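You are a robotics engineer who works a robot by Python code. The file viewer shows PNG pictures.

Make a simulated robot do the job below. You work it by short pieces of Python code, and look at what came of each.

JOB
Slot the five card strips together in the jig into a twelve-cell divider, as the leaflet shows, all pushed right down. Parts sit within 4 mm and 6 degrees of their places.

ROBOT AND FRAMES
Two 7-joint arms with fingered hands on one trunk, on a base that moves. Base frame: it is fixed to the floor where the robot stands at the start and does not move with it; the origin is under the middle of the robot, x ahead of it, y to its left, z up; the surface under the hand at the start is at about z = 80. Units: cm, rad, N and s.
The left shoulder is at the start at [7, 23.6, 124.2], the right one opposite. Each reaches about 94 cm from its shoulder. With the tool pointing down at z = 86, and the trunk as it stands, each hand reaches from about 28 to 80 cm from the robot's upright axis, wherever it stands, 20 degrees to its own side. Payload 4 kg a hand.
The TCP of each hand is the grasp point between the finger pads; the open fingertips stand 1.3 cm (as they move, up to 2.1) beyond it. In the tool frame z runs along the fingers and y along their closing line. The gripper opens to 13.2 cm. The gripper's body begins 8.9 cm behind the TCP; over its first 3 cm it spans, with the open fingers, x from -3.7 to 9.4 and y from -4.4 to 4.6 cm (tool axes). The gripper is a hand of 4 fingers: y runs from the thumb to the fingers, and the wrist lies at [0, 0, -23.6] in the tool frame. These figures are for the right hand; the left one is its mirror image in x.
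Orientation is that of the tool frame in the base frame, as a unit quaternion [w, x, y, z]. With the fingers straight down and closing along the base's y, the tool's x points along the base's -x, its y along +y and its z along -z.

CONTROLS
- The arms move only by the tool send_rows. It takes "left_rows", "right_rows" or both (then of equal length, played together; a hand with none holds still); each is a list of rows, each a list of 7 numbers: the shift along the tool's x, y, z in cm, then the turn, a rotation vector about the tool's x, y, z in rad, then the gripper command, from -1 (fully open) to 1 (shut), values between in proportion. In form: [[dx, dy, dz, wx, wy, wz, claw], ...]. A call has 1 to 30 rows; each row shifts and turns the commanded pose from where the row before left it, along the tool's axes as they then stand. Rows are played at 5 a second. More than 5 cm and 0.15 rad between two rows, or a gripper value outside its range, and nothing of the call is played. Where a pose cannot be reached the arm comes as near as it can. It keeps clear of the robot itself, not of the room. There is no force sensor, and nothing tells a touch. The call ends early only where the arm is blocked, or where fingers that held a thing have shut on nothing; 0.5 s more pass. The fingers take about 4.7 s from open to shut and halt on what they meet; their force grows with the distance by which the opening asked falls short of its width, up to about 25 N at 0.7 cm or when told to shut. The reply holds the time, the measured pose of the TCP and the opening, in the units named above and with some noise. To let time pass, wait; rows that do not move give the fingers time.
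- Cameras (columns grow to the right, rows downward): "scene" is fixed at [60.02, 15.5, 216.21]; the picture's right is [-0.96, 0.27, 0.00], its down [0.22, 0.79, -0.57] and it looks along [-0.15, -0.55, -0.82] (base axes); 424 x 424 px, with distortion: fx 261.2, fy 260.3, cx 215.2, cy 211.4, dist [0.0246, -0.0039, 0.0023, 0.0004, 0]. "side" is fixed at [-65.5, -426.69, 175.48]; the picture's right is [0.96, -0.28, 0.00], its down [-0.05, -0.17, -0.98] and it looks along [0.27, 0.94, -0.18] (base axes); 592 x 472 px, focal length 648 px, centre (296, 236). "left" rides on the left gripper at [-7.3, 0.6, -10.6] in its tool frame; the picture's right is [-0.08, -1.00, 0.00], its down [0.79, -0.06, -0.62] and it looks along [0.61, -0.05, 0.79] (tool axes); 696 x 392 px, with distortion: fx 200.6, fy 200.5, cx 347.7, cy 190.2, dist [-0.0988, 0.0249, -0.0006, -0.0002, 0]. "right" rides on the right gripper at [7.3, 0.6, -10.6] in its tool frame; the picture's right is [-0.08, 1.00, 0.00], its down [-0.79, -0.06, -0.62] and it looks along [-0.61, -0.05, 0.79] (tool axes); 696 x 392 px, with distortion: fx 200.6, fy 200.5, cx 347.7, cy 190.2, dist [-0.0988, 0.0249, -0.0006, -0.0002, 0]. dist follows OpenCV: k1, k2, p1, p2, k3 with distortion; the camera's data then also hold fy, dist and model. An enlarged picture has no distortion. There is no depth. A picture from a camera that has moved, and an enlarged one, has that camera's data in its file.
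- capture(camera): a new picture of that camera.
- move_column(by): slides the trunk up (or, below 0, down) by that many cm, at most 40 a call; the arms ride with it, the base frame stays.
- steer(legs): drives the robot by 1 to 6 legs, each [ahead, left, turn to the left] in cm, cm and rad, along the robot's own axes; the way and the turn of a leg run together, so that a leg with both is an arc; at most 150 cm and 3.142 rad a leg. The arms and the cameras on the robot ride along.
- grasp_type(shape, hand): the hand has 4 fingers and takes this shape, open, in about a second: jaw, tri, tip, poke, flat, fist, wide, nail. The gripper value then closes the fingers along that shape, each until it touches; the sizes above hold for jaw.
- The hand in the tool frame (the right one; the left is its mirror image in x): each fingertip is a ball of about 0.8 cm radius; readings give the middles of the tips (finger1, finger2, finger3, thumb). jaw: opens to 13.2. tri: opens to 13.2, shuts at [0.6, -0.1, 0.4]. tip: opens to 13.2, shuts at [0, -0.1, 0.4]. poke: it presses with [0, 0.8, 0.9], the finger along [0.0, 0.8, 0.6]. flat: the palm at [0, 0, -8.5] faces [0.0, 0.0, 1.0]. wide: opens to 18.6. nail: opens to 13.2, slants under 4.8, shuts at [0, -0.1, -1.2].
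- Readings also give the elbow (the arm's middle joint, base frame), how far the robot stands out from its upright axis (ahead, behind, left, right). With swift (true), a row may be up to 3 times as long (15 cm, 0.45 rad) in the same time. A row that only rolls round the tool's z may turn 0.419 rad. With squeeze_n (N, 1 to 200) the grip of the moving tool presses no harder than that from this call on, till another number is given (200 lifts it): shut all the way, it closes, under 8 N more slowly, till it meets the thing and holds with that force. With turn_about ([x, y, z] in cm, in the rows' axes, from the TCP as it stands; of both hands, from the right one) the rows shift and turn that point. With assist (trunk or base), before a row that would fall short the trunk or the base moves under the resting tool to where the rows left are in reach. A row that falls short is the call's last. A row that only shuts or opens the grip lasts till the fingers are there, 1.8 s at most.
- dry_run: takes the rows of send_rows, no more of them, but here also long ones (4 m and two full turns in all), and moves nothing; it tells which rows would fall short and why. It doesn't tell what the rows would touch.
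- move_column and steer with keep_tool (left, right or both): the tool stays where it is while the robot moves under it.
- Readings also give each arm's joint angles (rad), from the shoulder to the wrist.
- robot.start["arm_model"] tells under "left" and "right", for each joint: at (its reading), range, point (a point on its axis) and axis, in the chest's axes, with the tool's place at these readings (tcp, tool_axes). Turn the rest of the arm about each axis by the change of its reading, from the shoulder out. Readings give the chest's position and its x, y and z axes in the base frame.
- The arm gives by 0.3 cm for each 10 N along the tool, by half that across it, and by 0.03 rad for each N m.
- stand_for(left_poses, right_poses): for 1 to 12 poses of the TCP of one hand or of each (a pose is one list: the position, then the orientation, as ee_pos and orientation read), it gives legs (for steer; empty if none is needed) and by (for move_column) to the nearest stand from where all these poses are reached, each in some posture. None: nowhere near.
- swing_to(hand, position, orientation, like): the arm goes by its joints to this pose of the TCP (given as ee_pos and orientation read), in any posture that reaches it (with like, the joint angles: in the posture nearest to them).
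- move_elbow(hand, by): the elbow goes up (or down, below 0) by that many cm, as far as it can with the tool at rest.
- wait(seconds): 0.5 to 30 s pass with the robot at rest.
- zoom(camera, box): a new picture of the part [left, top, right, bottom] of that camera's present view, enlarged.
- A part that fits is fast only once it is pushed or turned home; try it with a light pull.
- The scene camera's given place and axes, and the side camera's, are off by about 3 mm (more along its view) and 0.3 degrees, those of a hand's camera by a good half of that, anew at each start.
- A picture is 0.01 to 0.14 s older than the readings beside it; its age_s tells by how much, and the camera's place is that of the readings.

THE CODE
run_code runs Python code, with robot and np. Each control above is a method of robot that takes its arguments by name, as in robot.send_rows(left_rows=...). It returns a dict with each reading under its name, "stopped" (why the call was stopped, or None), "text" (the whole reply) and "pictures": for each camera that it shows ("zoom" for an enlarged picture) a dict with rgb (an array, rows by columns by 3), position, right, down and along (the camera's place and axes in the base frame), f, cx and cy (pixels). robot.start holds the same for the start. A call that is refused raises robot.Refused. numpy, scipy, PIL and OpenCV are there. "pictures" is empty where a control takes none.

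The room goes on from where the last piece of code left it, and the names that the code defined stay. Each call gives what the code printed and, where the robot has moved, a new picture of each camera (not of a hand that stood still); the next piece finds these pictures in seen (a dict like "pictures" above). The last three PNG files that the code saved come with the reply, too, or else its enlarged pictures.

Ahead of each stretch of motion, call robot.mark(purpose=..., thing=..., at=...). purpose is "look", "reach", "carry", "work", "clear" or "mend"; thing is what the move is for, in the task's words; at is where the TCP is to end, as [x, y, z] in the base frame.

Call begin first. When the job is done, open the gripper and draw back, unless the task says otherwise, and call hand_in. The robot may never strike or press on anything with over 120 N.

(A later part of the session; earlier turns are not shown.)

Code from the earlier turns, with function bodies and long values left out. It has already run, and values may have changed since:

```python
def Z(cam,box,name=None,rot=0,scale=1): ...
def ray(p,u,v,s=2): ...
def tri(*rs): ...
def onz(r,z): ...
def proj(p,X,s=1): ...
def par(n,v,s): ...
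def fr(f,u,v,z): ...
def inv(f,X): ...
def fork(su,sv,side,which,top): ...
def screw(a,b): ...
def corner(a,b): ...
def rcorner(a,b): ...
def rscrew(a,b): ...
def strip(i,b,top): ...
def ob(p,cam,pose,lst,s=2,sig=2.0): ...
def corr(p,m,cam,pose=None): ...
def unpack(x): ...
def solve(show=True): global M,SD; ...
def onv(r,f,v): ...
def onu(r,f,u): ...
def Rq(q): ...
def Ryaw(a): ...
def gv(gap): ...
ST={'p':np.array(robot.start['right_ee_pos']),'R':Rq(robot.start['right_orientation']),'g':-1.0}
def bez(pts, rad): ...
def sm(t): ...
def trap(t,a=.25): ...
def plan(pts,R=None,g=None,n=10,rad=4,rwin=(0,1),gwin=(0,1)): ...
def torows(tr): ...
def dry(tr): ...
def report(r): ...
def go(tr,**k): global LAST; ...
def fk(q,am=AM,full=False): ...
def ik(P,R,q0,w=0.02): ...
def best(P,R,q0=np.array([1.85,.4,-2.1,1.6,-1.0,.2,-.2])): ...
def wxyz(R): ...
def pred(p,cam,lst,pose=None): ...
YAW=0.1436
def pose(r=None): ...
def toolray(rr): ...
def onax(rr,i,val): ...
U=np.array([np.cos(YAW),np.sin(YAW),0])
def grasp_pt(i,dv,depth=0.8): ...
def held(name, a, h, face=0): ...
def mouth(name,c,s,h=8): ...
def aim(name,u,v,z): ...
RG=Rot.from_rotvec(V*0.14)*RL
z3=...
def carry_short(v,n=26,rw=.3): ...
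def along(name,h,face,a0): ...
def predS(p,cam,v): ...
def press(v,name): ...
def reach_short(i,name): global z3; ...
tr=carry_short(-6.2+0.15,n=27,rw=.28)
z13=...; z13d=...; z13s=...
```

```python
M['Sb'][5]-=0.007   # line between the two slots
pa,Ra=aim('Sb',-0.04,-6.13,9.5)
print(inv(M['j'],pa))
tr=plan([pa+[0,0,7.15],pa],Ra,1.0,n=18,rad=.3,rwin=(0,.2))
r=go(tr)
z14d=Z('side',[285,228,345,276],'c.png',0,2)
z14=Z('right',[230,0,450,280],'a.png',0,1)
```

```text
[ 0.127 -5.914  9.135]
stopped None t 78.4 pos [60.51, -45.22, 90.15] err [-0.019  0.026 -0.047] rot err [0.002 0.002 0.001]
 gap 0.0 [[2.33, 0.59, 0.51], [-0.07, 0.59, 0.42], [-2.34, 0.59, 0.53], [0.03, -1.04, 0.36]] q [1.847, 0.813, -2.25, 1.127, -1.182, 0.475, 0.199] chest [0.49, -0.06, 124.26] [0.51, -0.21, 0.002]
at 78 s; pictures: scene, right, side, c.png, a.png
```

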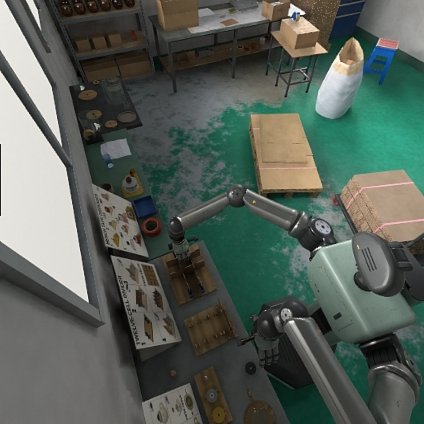

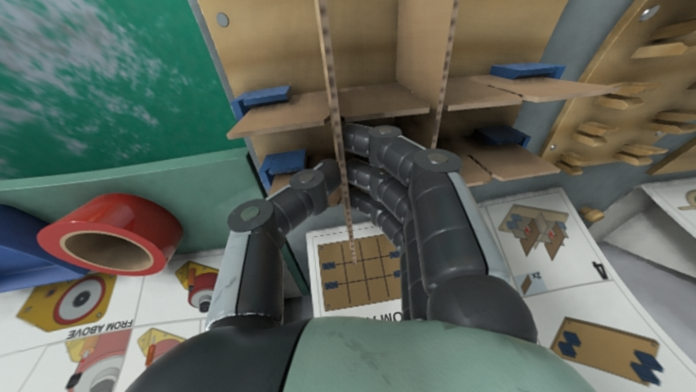

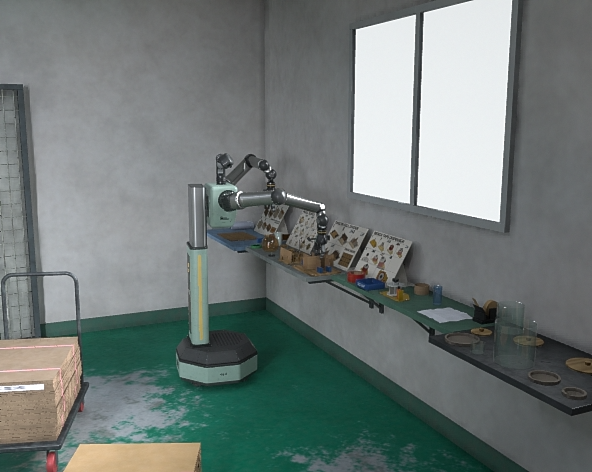

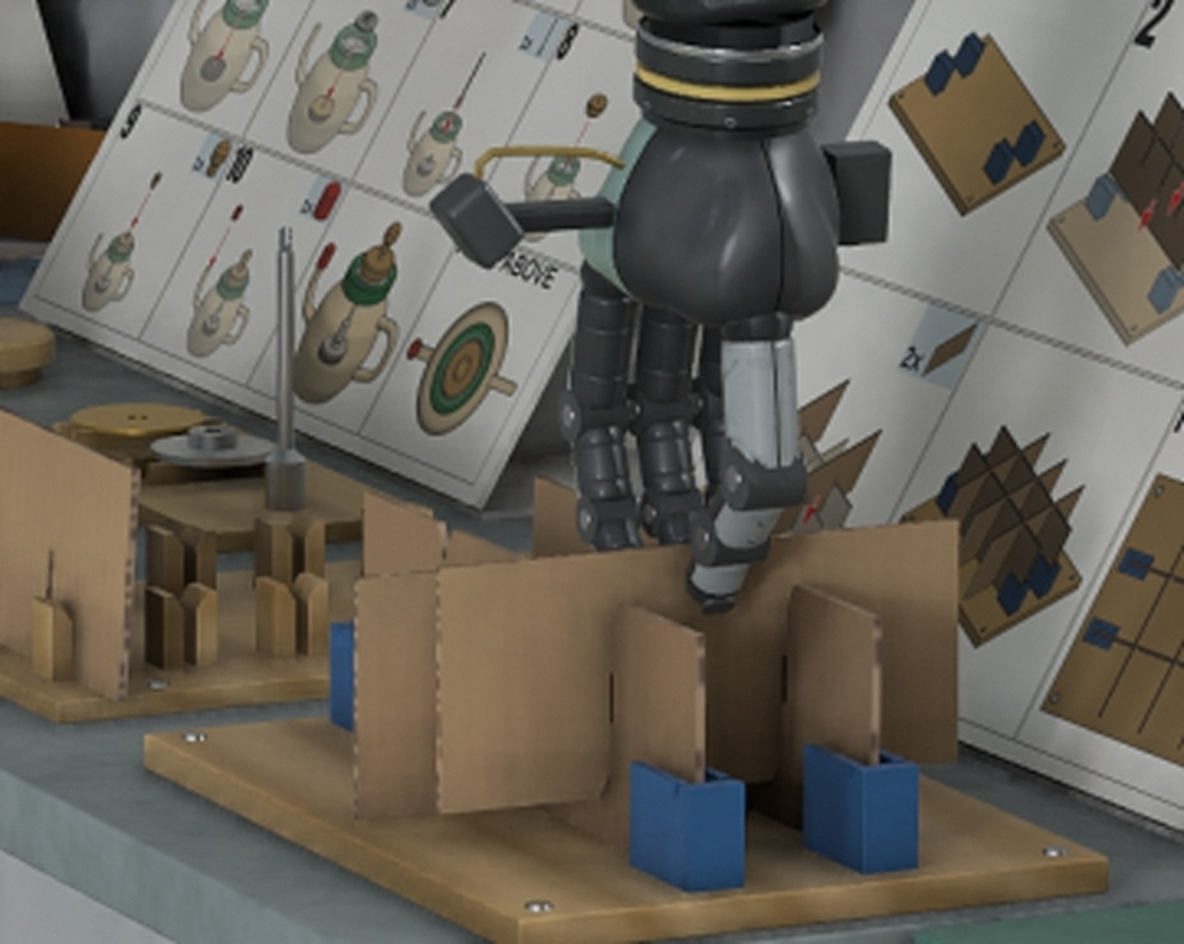

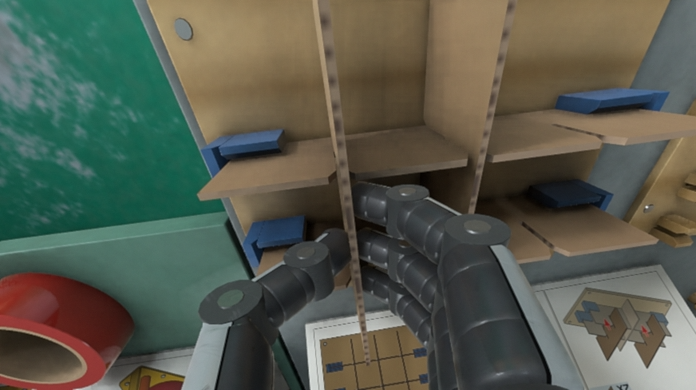

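```python
robot.mark(purpose='clear',thing='second short card strip',at=ST['p'].round(1).tolist())
r=go([(ST['p'],ST['R'],gv(1.8))])
z15d=Z('side',[285,228,345,276],'c.png',0,2)
predS(z15d,'cd',-6.2)
```

```text
stopped None t 79.8 pos [60.5, -45.18, 90.15] err [-0.029  0.066 -0.047] rot err [0.006 0.    0.001]
 gap 1.86 [[2.28, 1.73, 0.45], [0.05, 1.74, 0.5], [-2.24, 1.71, 0.46], [0.0, -1.92, 0.37]] q [1.847, 0.813, -2.25, 1.127, -1.182, 0.476, 0.199] chest [0.49, -0.05, 124.26] [0.51, -0.21, 0.002]
u-1 z0 [440. 860.]; u-1 z8 [441. 616.]; u1 z0 [956. 806.]; u1 z8 [958. 566.];
at 80 s; pictures: scene, right, side, c.png
```

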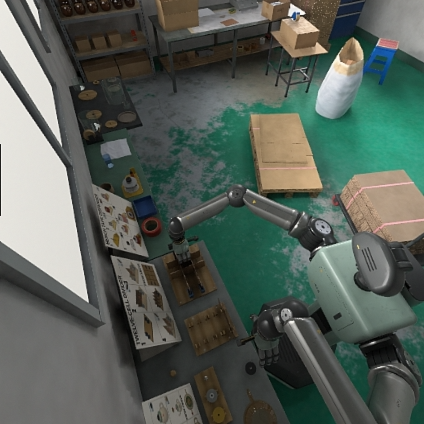

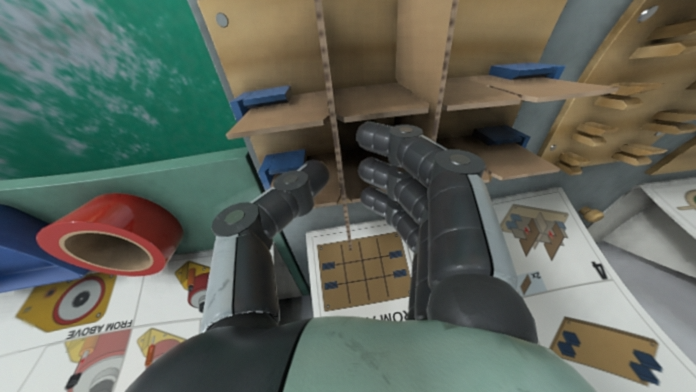

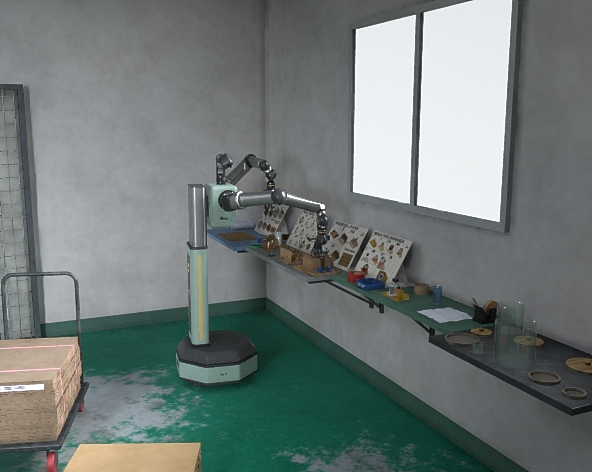

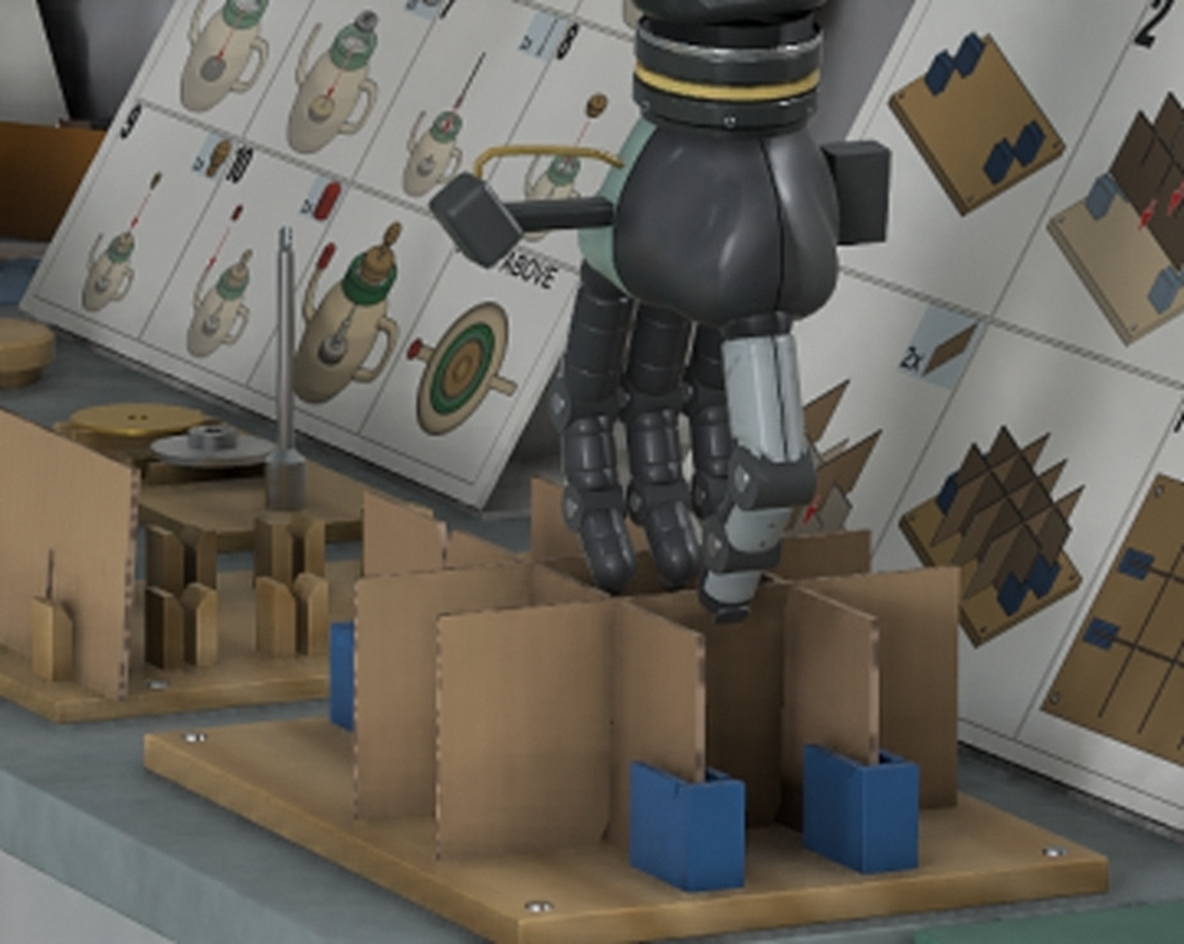

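```python
def press(v,name):
    P=fr(M['j'],0.03,v-1.74+0.1,9.05)
    robot.mark(purpose='work',thing=name+', pushed right down',at=P.round(1).tolist())
    return go(plan([ST['p']+[0,0,1.0],P+[0,0,1.1],P],n=7,rad=.7))
r=press(-6.2,'second short card strip')
z16d=Z('side',[285,228,345,276],'c.png',0,1)
if not r['stopped']: reach_short(0,'third short card strip')
```

```text
stopped None t 81.7 pos [60.65, -47.2, 90.49] err [-0.06  -0.034  0.378] rot err [0.008 0.    0.001]
 gap 1.84 [[2.26, 1.58, 0.43], [-0.05, 1.55, 0.44], [-2.24, 1.71, 0.46], [0.03, -1.76, 0.27]] q [1.817, 0.808, -2.225, 1.033, -1.22, 0.496, 0.112] chest [0.35, -0.03, 124.07] [0.51, -0.21, 0.002]
max 2.817116914934745 0.11603337826393344
every row is in reach
right fingertips at the last pose, as now bent (base frame): [[46.0, -13.2, 88.0], [45.6, -10.9, 88.0], [45.2, -8.7, 88.0], [49.0, -10.5, 87.8]]
stopped None t 87.0 pos [47.25, -10.71, 88.24] err [-0.106 -0.026 -0.056] rot err [-0.    -0.002 -0.006]
 gap 1.77 [[2.26, 1.65, 0.54], [-0.02, 1.7, 0.59], [-2.24, 1.71, 0.46], [0.03, -1.76, 0.27]] q [1.843, 0.365, -2.096, 1.791, -1.148, 0.286, -0.325] chest [0.48, 0.01, 124.11] [0.51, -0.21, 0.002]
at 87 s; pictures: scene, right, side, c.png, a.png
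```

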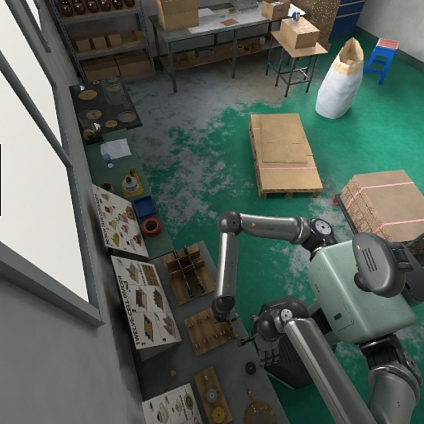

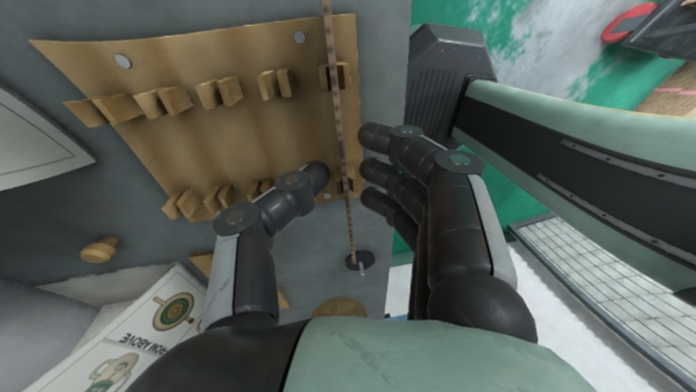

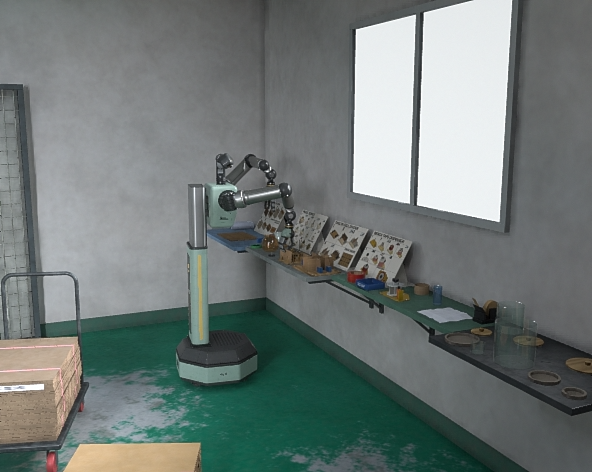

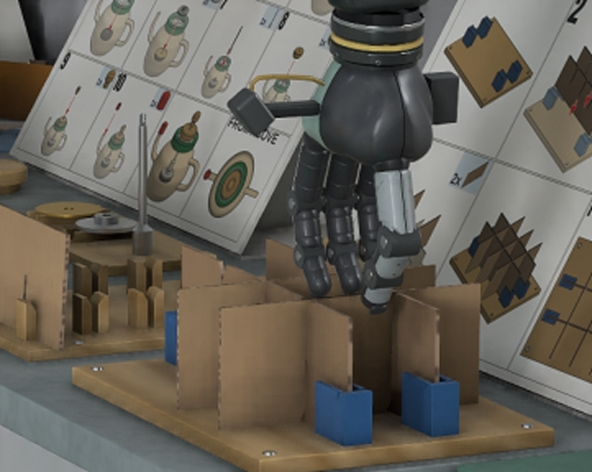

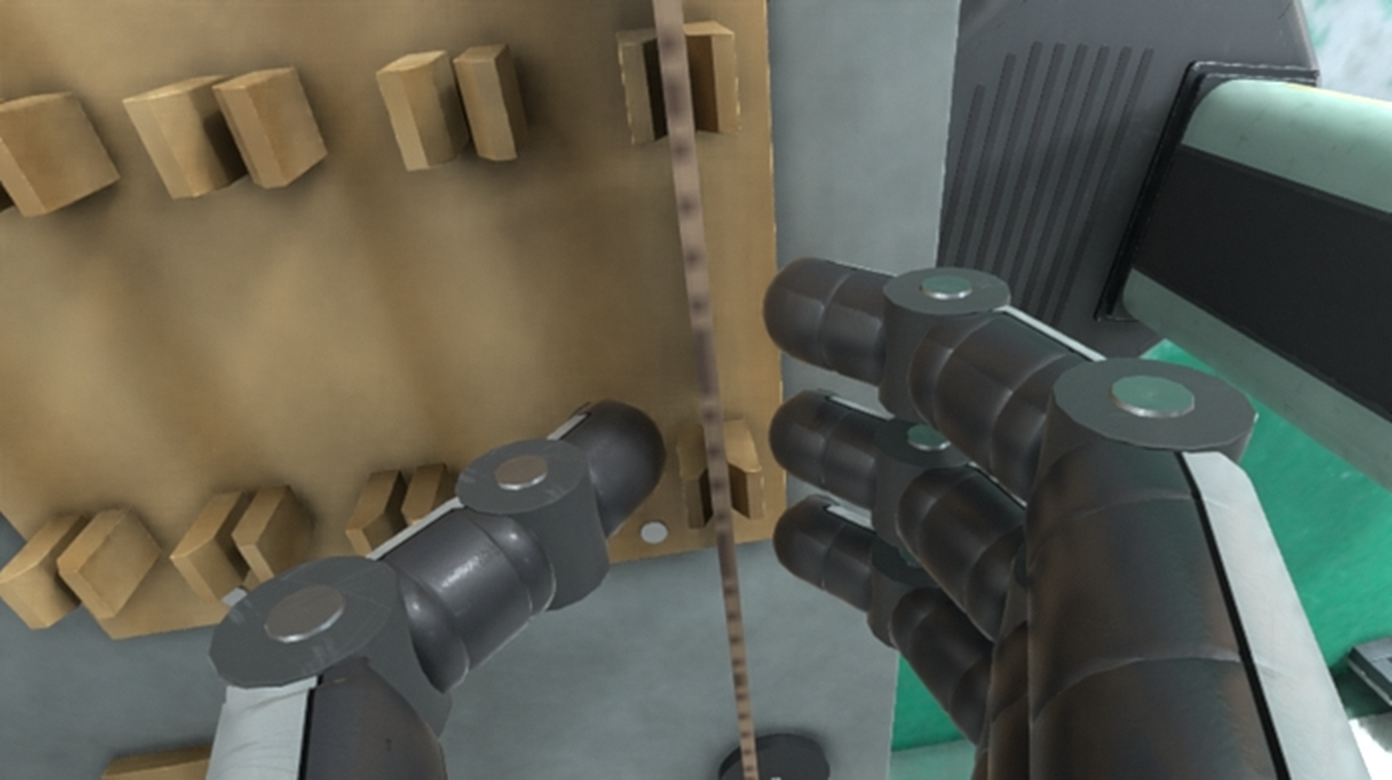

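```python
r=go([(ST['p'],ST['R'],1.0)],squeeze_n=15)
tr=carry_short(6.2+0.2,n=25,rw=.32)
if 'every row is in reach' in robot.dry_run(right_rows=torows(tr))['text']:
    robot.mark(purpose='carry',thing='third short card strip',at=fr(M['j'],0,6.3,9.1).round(1).tolist())
    r=go(tr)
    z17s=Z('scene',[154,235,229,310],'b.png',0,2)
    z17d=Z('side',[285,228,345,276],'c.png',0,2)
    z17=Z('right',[230,0,450,280],'a.png',0,2)
```

```text
stopped None t 88.8 pos [47.24, -10.72, 88.23] err [-0.116 -0.036 -0.066] rot err [-0.002 -0.001 -0.006]
 gap 0.0 [[2.27, 0.69, 0.49], [0.04, 0.68, 0.5], [-2.34, 0.74, 0.43], [-0.01, -0.91, 0.27]] q [1.841, 0.365, -2.096, 1.789, -1.148, 0.286, -0.325] chest [0.48, -0.0, 124.11] [0.51, -0.21, 0.002]
[ 47.4 -10.7  88.4] 0.0 | [ 47.4 -10.7  88.9] 0.0 | [ 47.4 -10.7  89.7] 0.0 | [ 47.5 -10.7  90.7] 0.0 | [ 47.5 -10.7  92.1] 0.0 | [ 47.6 -10.6  93.7] 0.0 | [ 47.7 -10.6  95.6] 0.0 | [ 47.8 -10.8  97.5] 0.0 | [ 48.4 -11.7  99. ] 0.02 | [ 49.2 -13.3  99.6] 0.09 | [ 50.1 -14.9  99.6] 0.2 | [ 51.  -16.6  99.6] 0.32 | 
max 1.8893353000728415 0.11375176640543544
every row is in reach
right fingertips at the last pose, as now bent (base frame): [[56.2, -32.7, 97.3], [58.4, -32.4, 97.3], [60.7, -32.0, 97.3], [58.7, -34.0, 97.3]]
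stopped None t 94.8 pos [58.54, -33.07, 97.77] err [-0.099  0.038  0.008] rot err [ 0.001 -0.003 -0.001]
 gap 0.0 [[2.28, 0.59, 0.49], [-0.02, 0.6, 0.59], [-2.34, 0.74, 0.43], [-0.01, -0.91, 0.27]] q [1.99, 0.787, -2.112, 1.477, -1.307, 0.394, 0.518] chest [0.51, -0.14, 124.21] [0.51, -0.21, 0.002]
at 95 s; pictures: scene, right, side, b.png, c.png, a.png
```

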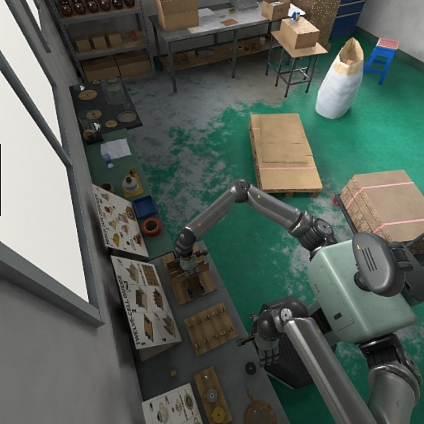

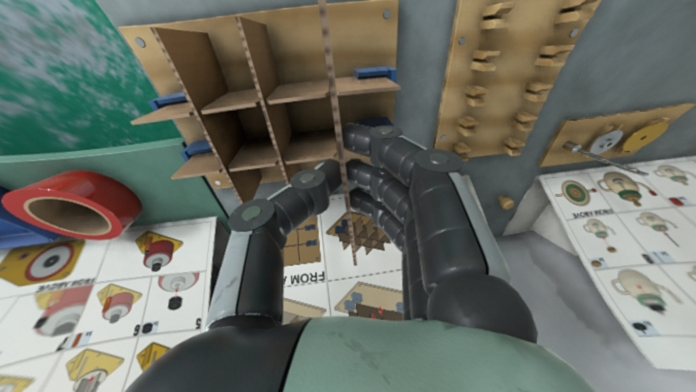

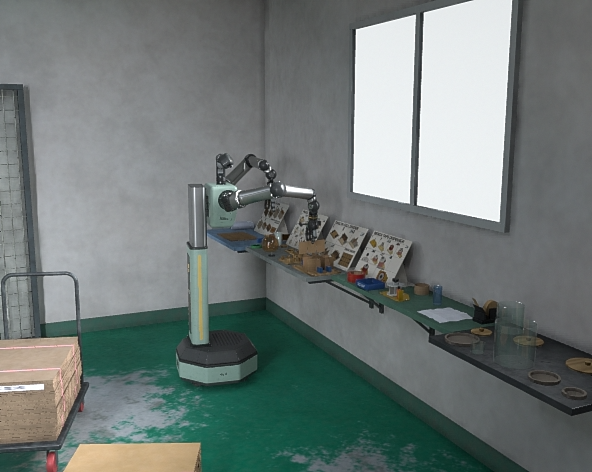

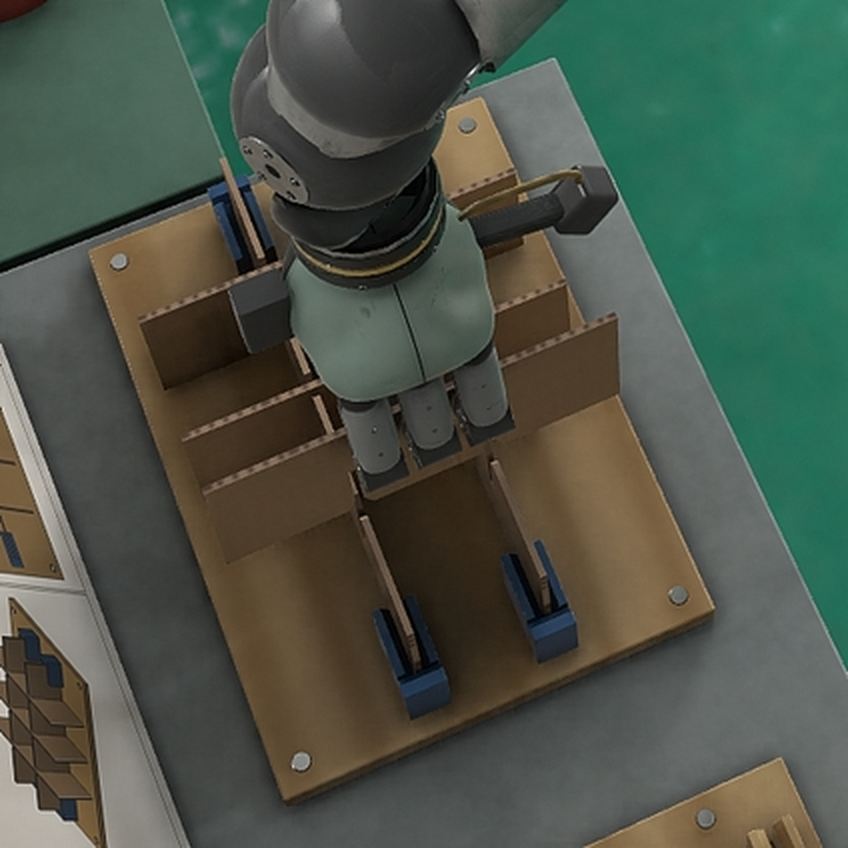

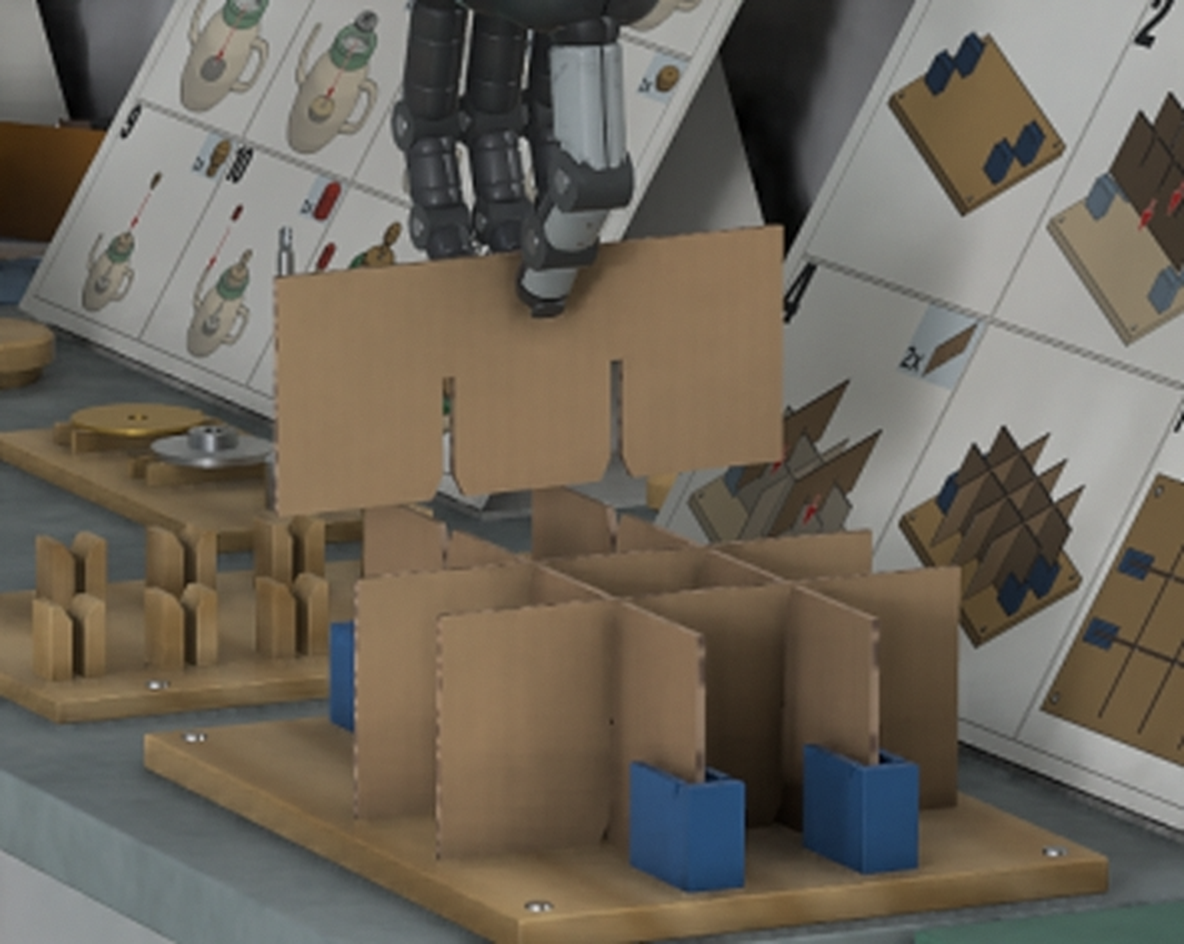

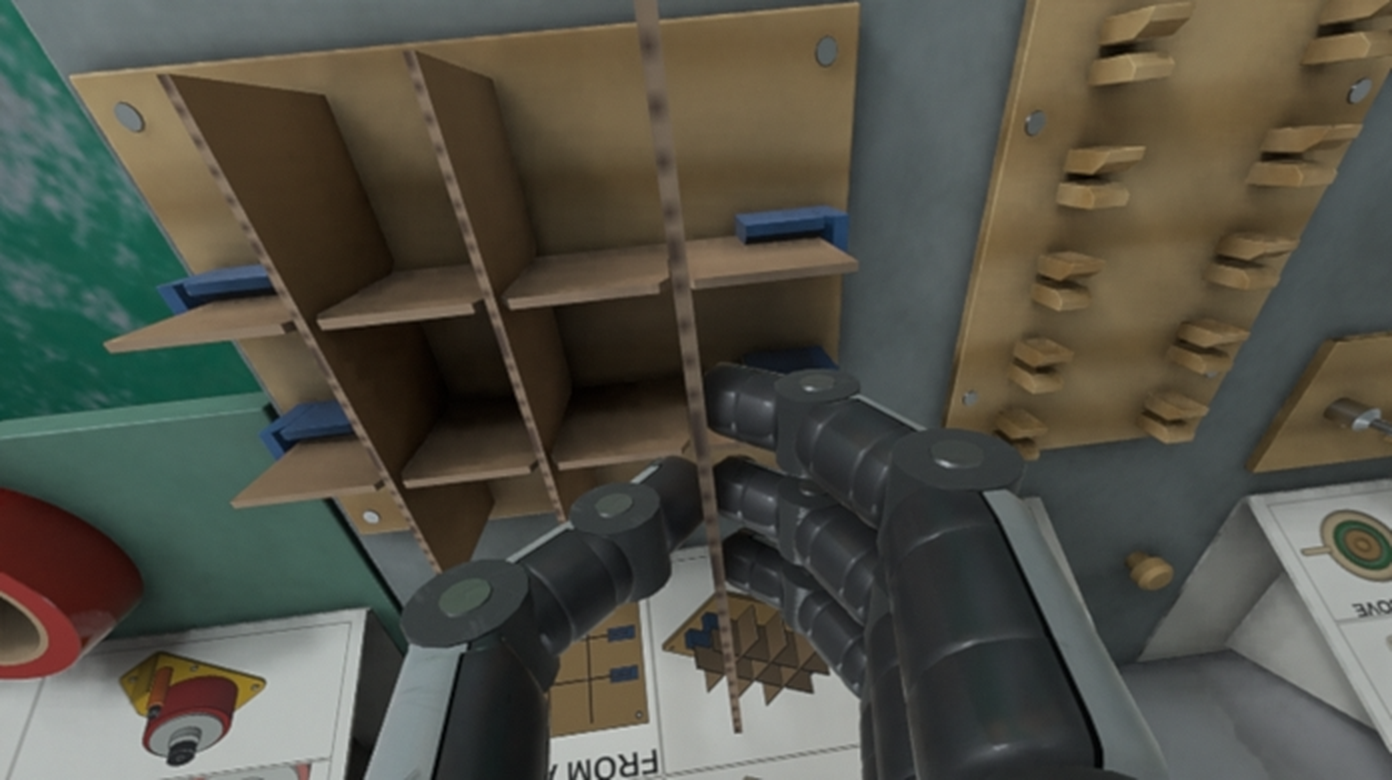

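```python
par('Sc',[0,6.2,17,0,0,0],[1,1,1,.1,.05,.05])
ob(z17d,'cd',None,[(held('Sc',-9.3,8),276,278),(held('Sc',-9.3,0),277,516),(held('Sc',9.3,8,-1),783,227),(held('Sc',9.3,0,-1),783,461),(held('L1b',12.4,8,-1),363,509+0),][:4])
ob(z17s,'cs',None,[(held('Sc',-9.3,8),615,315),(held('Sc',-9.3,0,1),620,396),(held('Sc',9.3,8),202,489),(held('Sc',9.3,0,1),227,564),(held('L1b',12.4,8),544,573),(held('L2b',12.4,8),412,633)])
ob(z17,'cr','r17',[(screw(-1,-1),129,117),(screw(-1,1),826,50),(screw(1,-1),371,517),(rscrew(-1,-1),1035,123),(rscrew(1,-1),969,398),(held('L1b',-12.4,8),107,350),(held('L1b',12.4,8),859,267),(held('L2b',-12.4,8),233,505),(held('Sc',9.3,8),738,734),(along('Sc',8,1,-9),657,2),(along('Sc',8,-1,-9),635,2),(mouth('L1b',6.2,-1),658,289),(mouth('L1b',0,-1),473,307),(mouth('L1b',0,1),509,304)])
solve(False);print(M['Sc'],SD['Sc'],M['L1b'],M['L2b'],M['j'],M['r17'])
for a,n in ((-3.1,'L1b'),(3.1,'L2b')): print(inv(M['j'],held('Sc',a,0)(M)),inv(M['j'],held(n,6.2,8)(M)))
print(inv(M['j'],pose()[0]),inv(M['j'],ST['p']))
```

```text
rms 0.4954628106152044 bad [(143, 682, 753, array([2.6, 1.1]))]
[-0.138  6.276 16.984  0.027 -0.016  0.013] [0.04  0.04  0.038 0.008 0.003 0.003] [-3.13   0.034  8.021  0.     0.     0.001] [3.037 0.083 8.004 0.001 0.    0.001] [ 59.56  -39.432  81.082   0.144] [ 0.019 -0.054  0.004  0.001  0.001  0.001]
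[-3.111  6.449  8.937] [-3.135  6.234  8.023]
[3.088 6.531 9.037] [3.03  6.283 8.008]
[-0.097  6.442 16.688] [-0.004  6.391 16.679]
at 95 s; pictures: none, as the robot has not moved
```

```python
M['Sc'][5]-=0.007
pa,Ra=aim('Sc',-0.05,6.26,9.5)
print(inv(M['j'],pa))
tr=plan([pa+[0,0,7.15],pa],Ra,1.0,n=18,rad=.3,rwin=(0,.2))
r=go(tr)
z18d=Z('side',[285,228,345,276],'c.png',0,2)
z18=Z('right',[230,0,450,280],'a.png',0,1)
```

```text
[0.079 6.366 9.191]
stopped None t 98.7 pos [58.63, -33.06, 90.23] err [-0.095  0.06  -0.043] rot err [ 0.004 -0.003 -0.   ]
 gap 0.0 [[2.28, 0.59, 0.49], [-0.02, 0.6, 0.59], [-2.34, 0.74, 0.43], [0.03, -0.9, 0.34]] q [1.861, 0.761, -2.149, 1.452, -1.187, 0.319, 0.548] chest [0.49, -0.09, 124.19] [0.51, -0.21, 0.002]
at 99 s; pictures: scene, right, side, c.png, a.png
```

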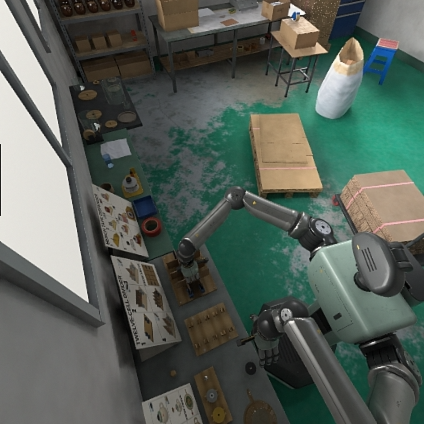

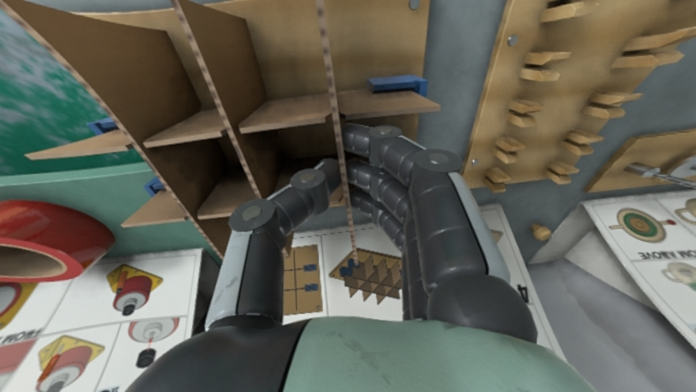

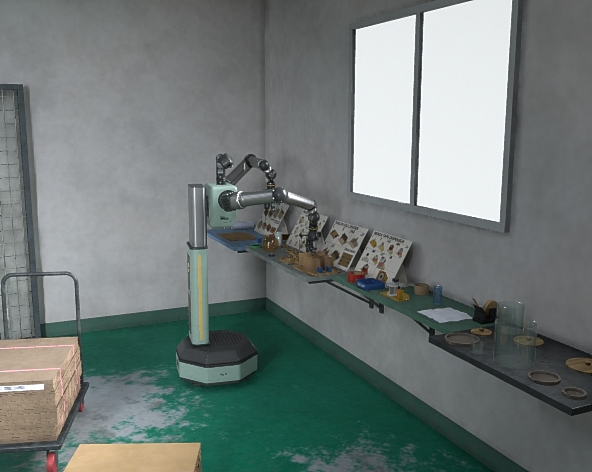

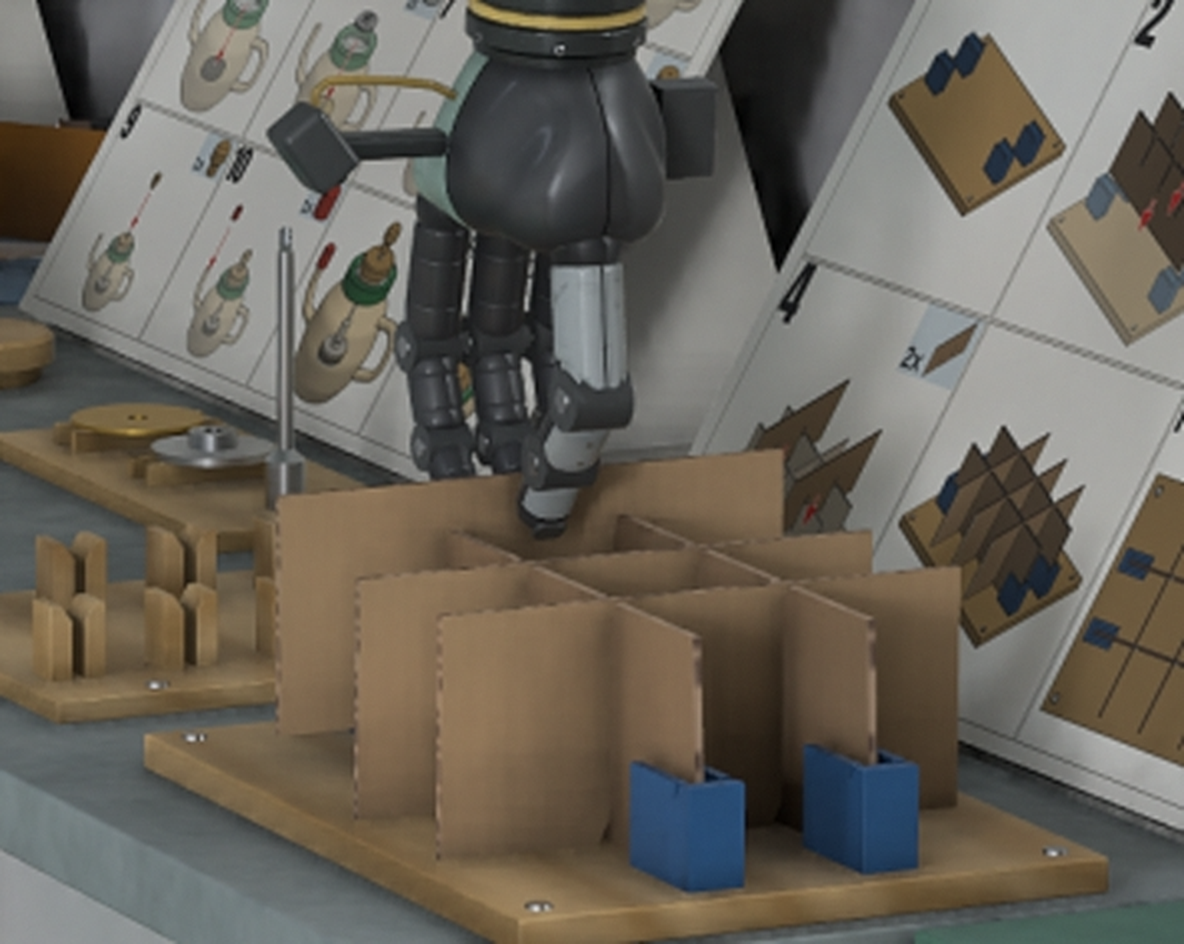

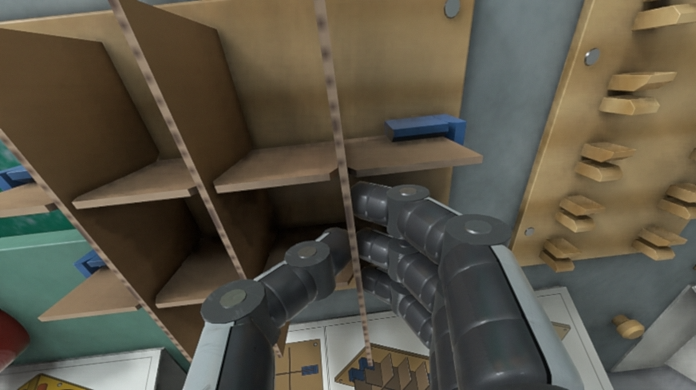

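```python
robot.mark(purpose='clear',thing='third short card strip',at=ST['p'].round(1).tolist())
r=go([(ST['p'],ST['R'],gv(1.8))])
z19d=Z('side',[285,228,345,276],'c.png',0,2)
predS(z19d,'cd',6.2)
```

```text
stopped None t 100.1 pos [58.6, -33.06, 90.23] err [-0.125  0.06  -0.043] rot err [ 0.004 -0.003 -0.   ]
 gap 1.71 [[2.31, 1.64, 0.59], [0.02, 1.7, 0.58], [-2.26, 1.75, 0.51], [0.0, -1.87, 0.45]] q [1.861, 0.761, -2.149, 1.452, -1.189, 0.319, 0.548] chest [0.49, -0.09, 124.19] [0.51, -0.21, 0.002]
u-1 z0 [279. 780.]; u-1 z8 [279. 542.]; u1 z0 [784. 729.]; u1 z8 [786. 495.];
at 100 s; pictures: scene, right, side, c.png
```

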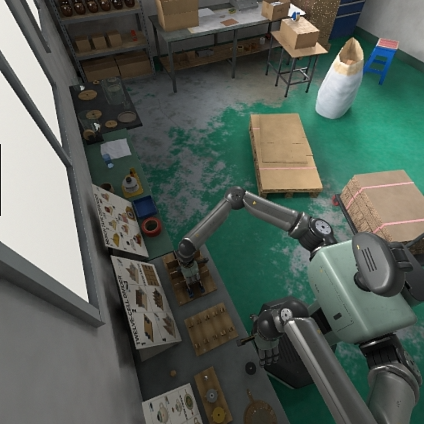

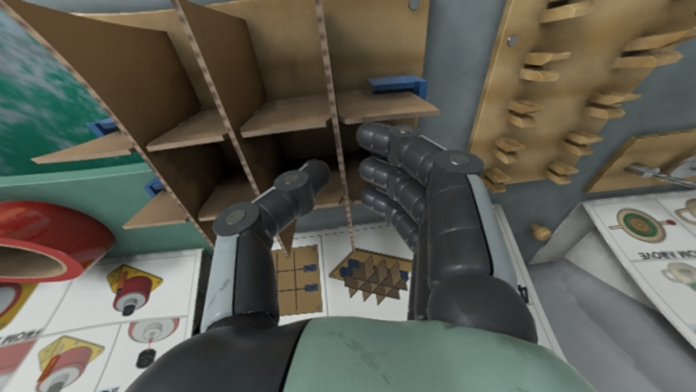

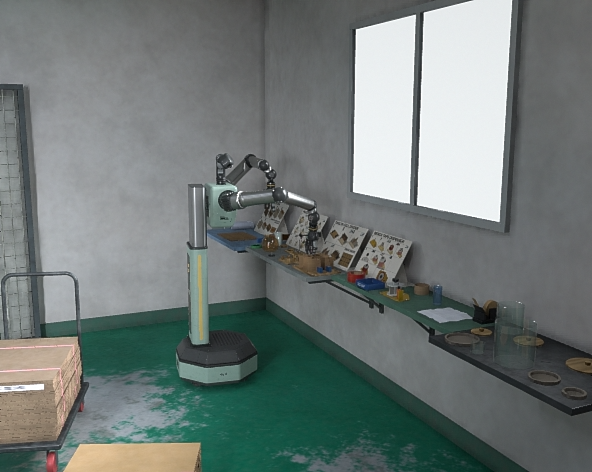

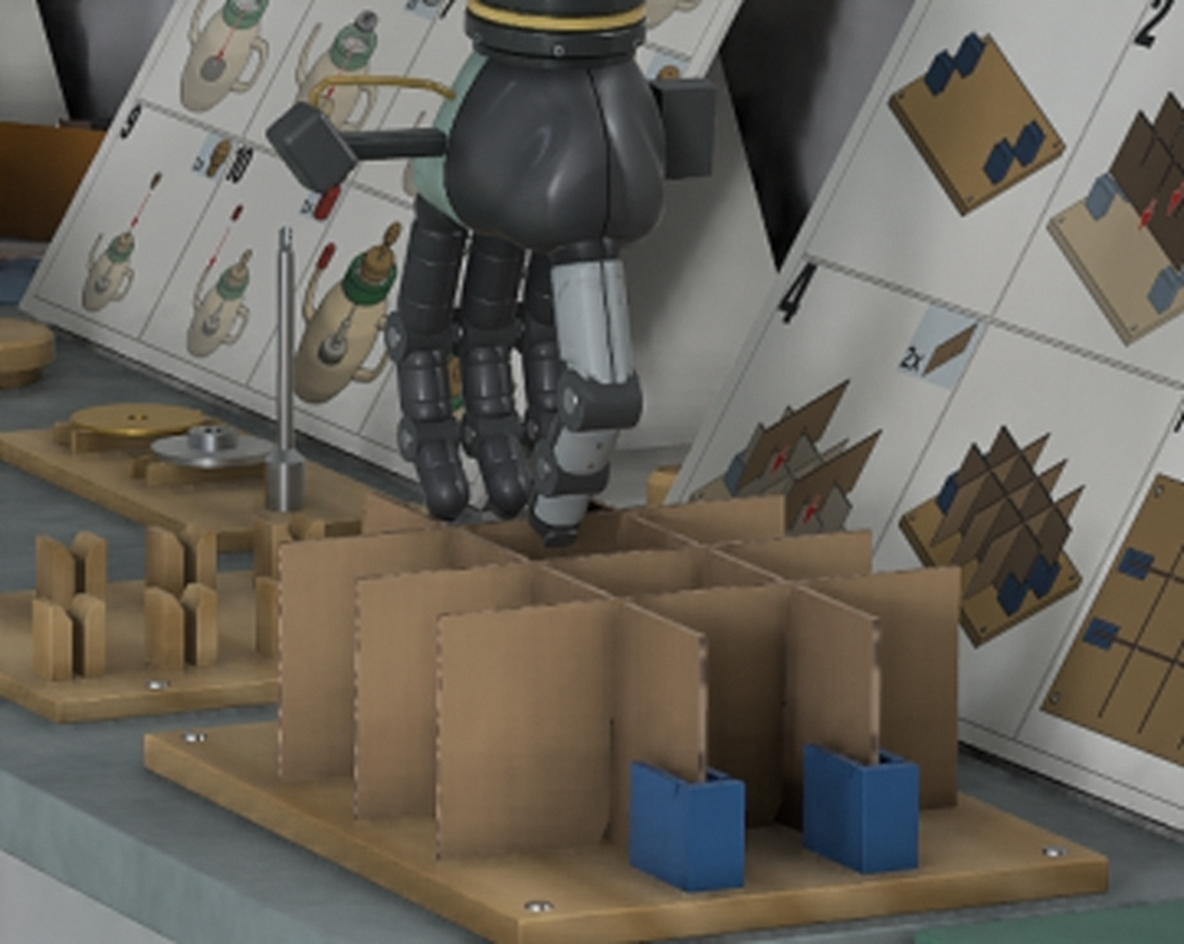

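```python
r=press(6.2,'third short card strip')
E=np.array([46.,-36.,104.])
tr=plan([ST['p']+[0,0,8],E],Ryaw(YAW),-1.0,n=22,rad=5,rwin=(.3,1),gwin=(.2,.9))
dry(tr)
if 'every row is in reach' in robot.dry_run(right_rows=torows(tr))['text']:
    robot.mark(purpose='clear',thing='twelve-cell divider',at=E.tolist())
    r=go(tr)
    z20s=Z('scene',[154,235,229,310],'b.png',0,2)
    z20d=Z('side',[285,235,345,283],'c.png',0,2)
    z20=Z('right',[225,90,465,230],'a.png',0,2)
```

```text
stopped None t 102.0 pos [58.85, -34.89, 90.48] err [-0.086  0.025  0.348] rot err [ 0.008 -0.004 -0.002]
 gap 1.81 [[2.36, 1.54, 0.55], [0.09, 1.66, 0.46], [-2.35, 1.58, 0.38], [0.0, -1.87, 0.45]] q [1.861, 0.777, -2.157, 1.412, -1.194, 0.335, 0.494] chest [0.32, -0.05, 124.12] [0.51, -0.21, 0.002]
max 1.2847049900003231 0.005748217530645228
every row is in reach
right fingertips at the last pose, as now bent (base frame): [[43.4, -34.7, 103.5], [45.7, -34.4, 103.5], [48.0, -34.1, 103.5], [46.2, -37.9, 103.6]]
stopped None t 106.9 pos [45.92, -35.9, 104.11] err [-0.08  0.1   0.11] rot err [-0.     0.002 -0.001]
 gap 10.5 [[2.25, 6.36, 0.6], [-0.02, 6.4, 0.67], [-2.29, 6.37, 0.61], [-0.02, -6.45, 0.44]] q [2.389, 1.038, -2.264, 2.007, -1.447, 0.363, 0.709] chest [0.41, -0.07, 124.26] [0.51, -0.21, 0.002]
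at 107 s; pictures: scene, right, side, b.png, c.png, a.png
```

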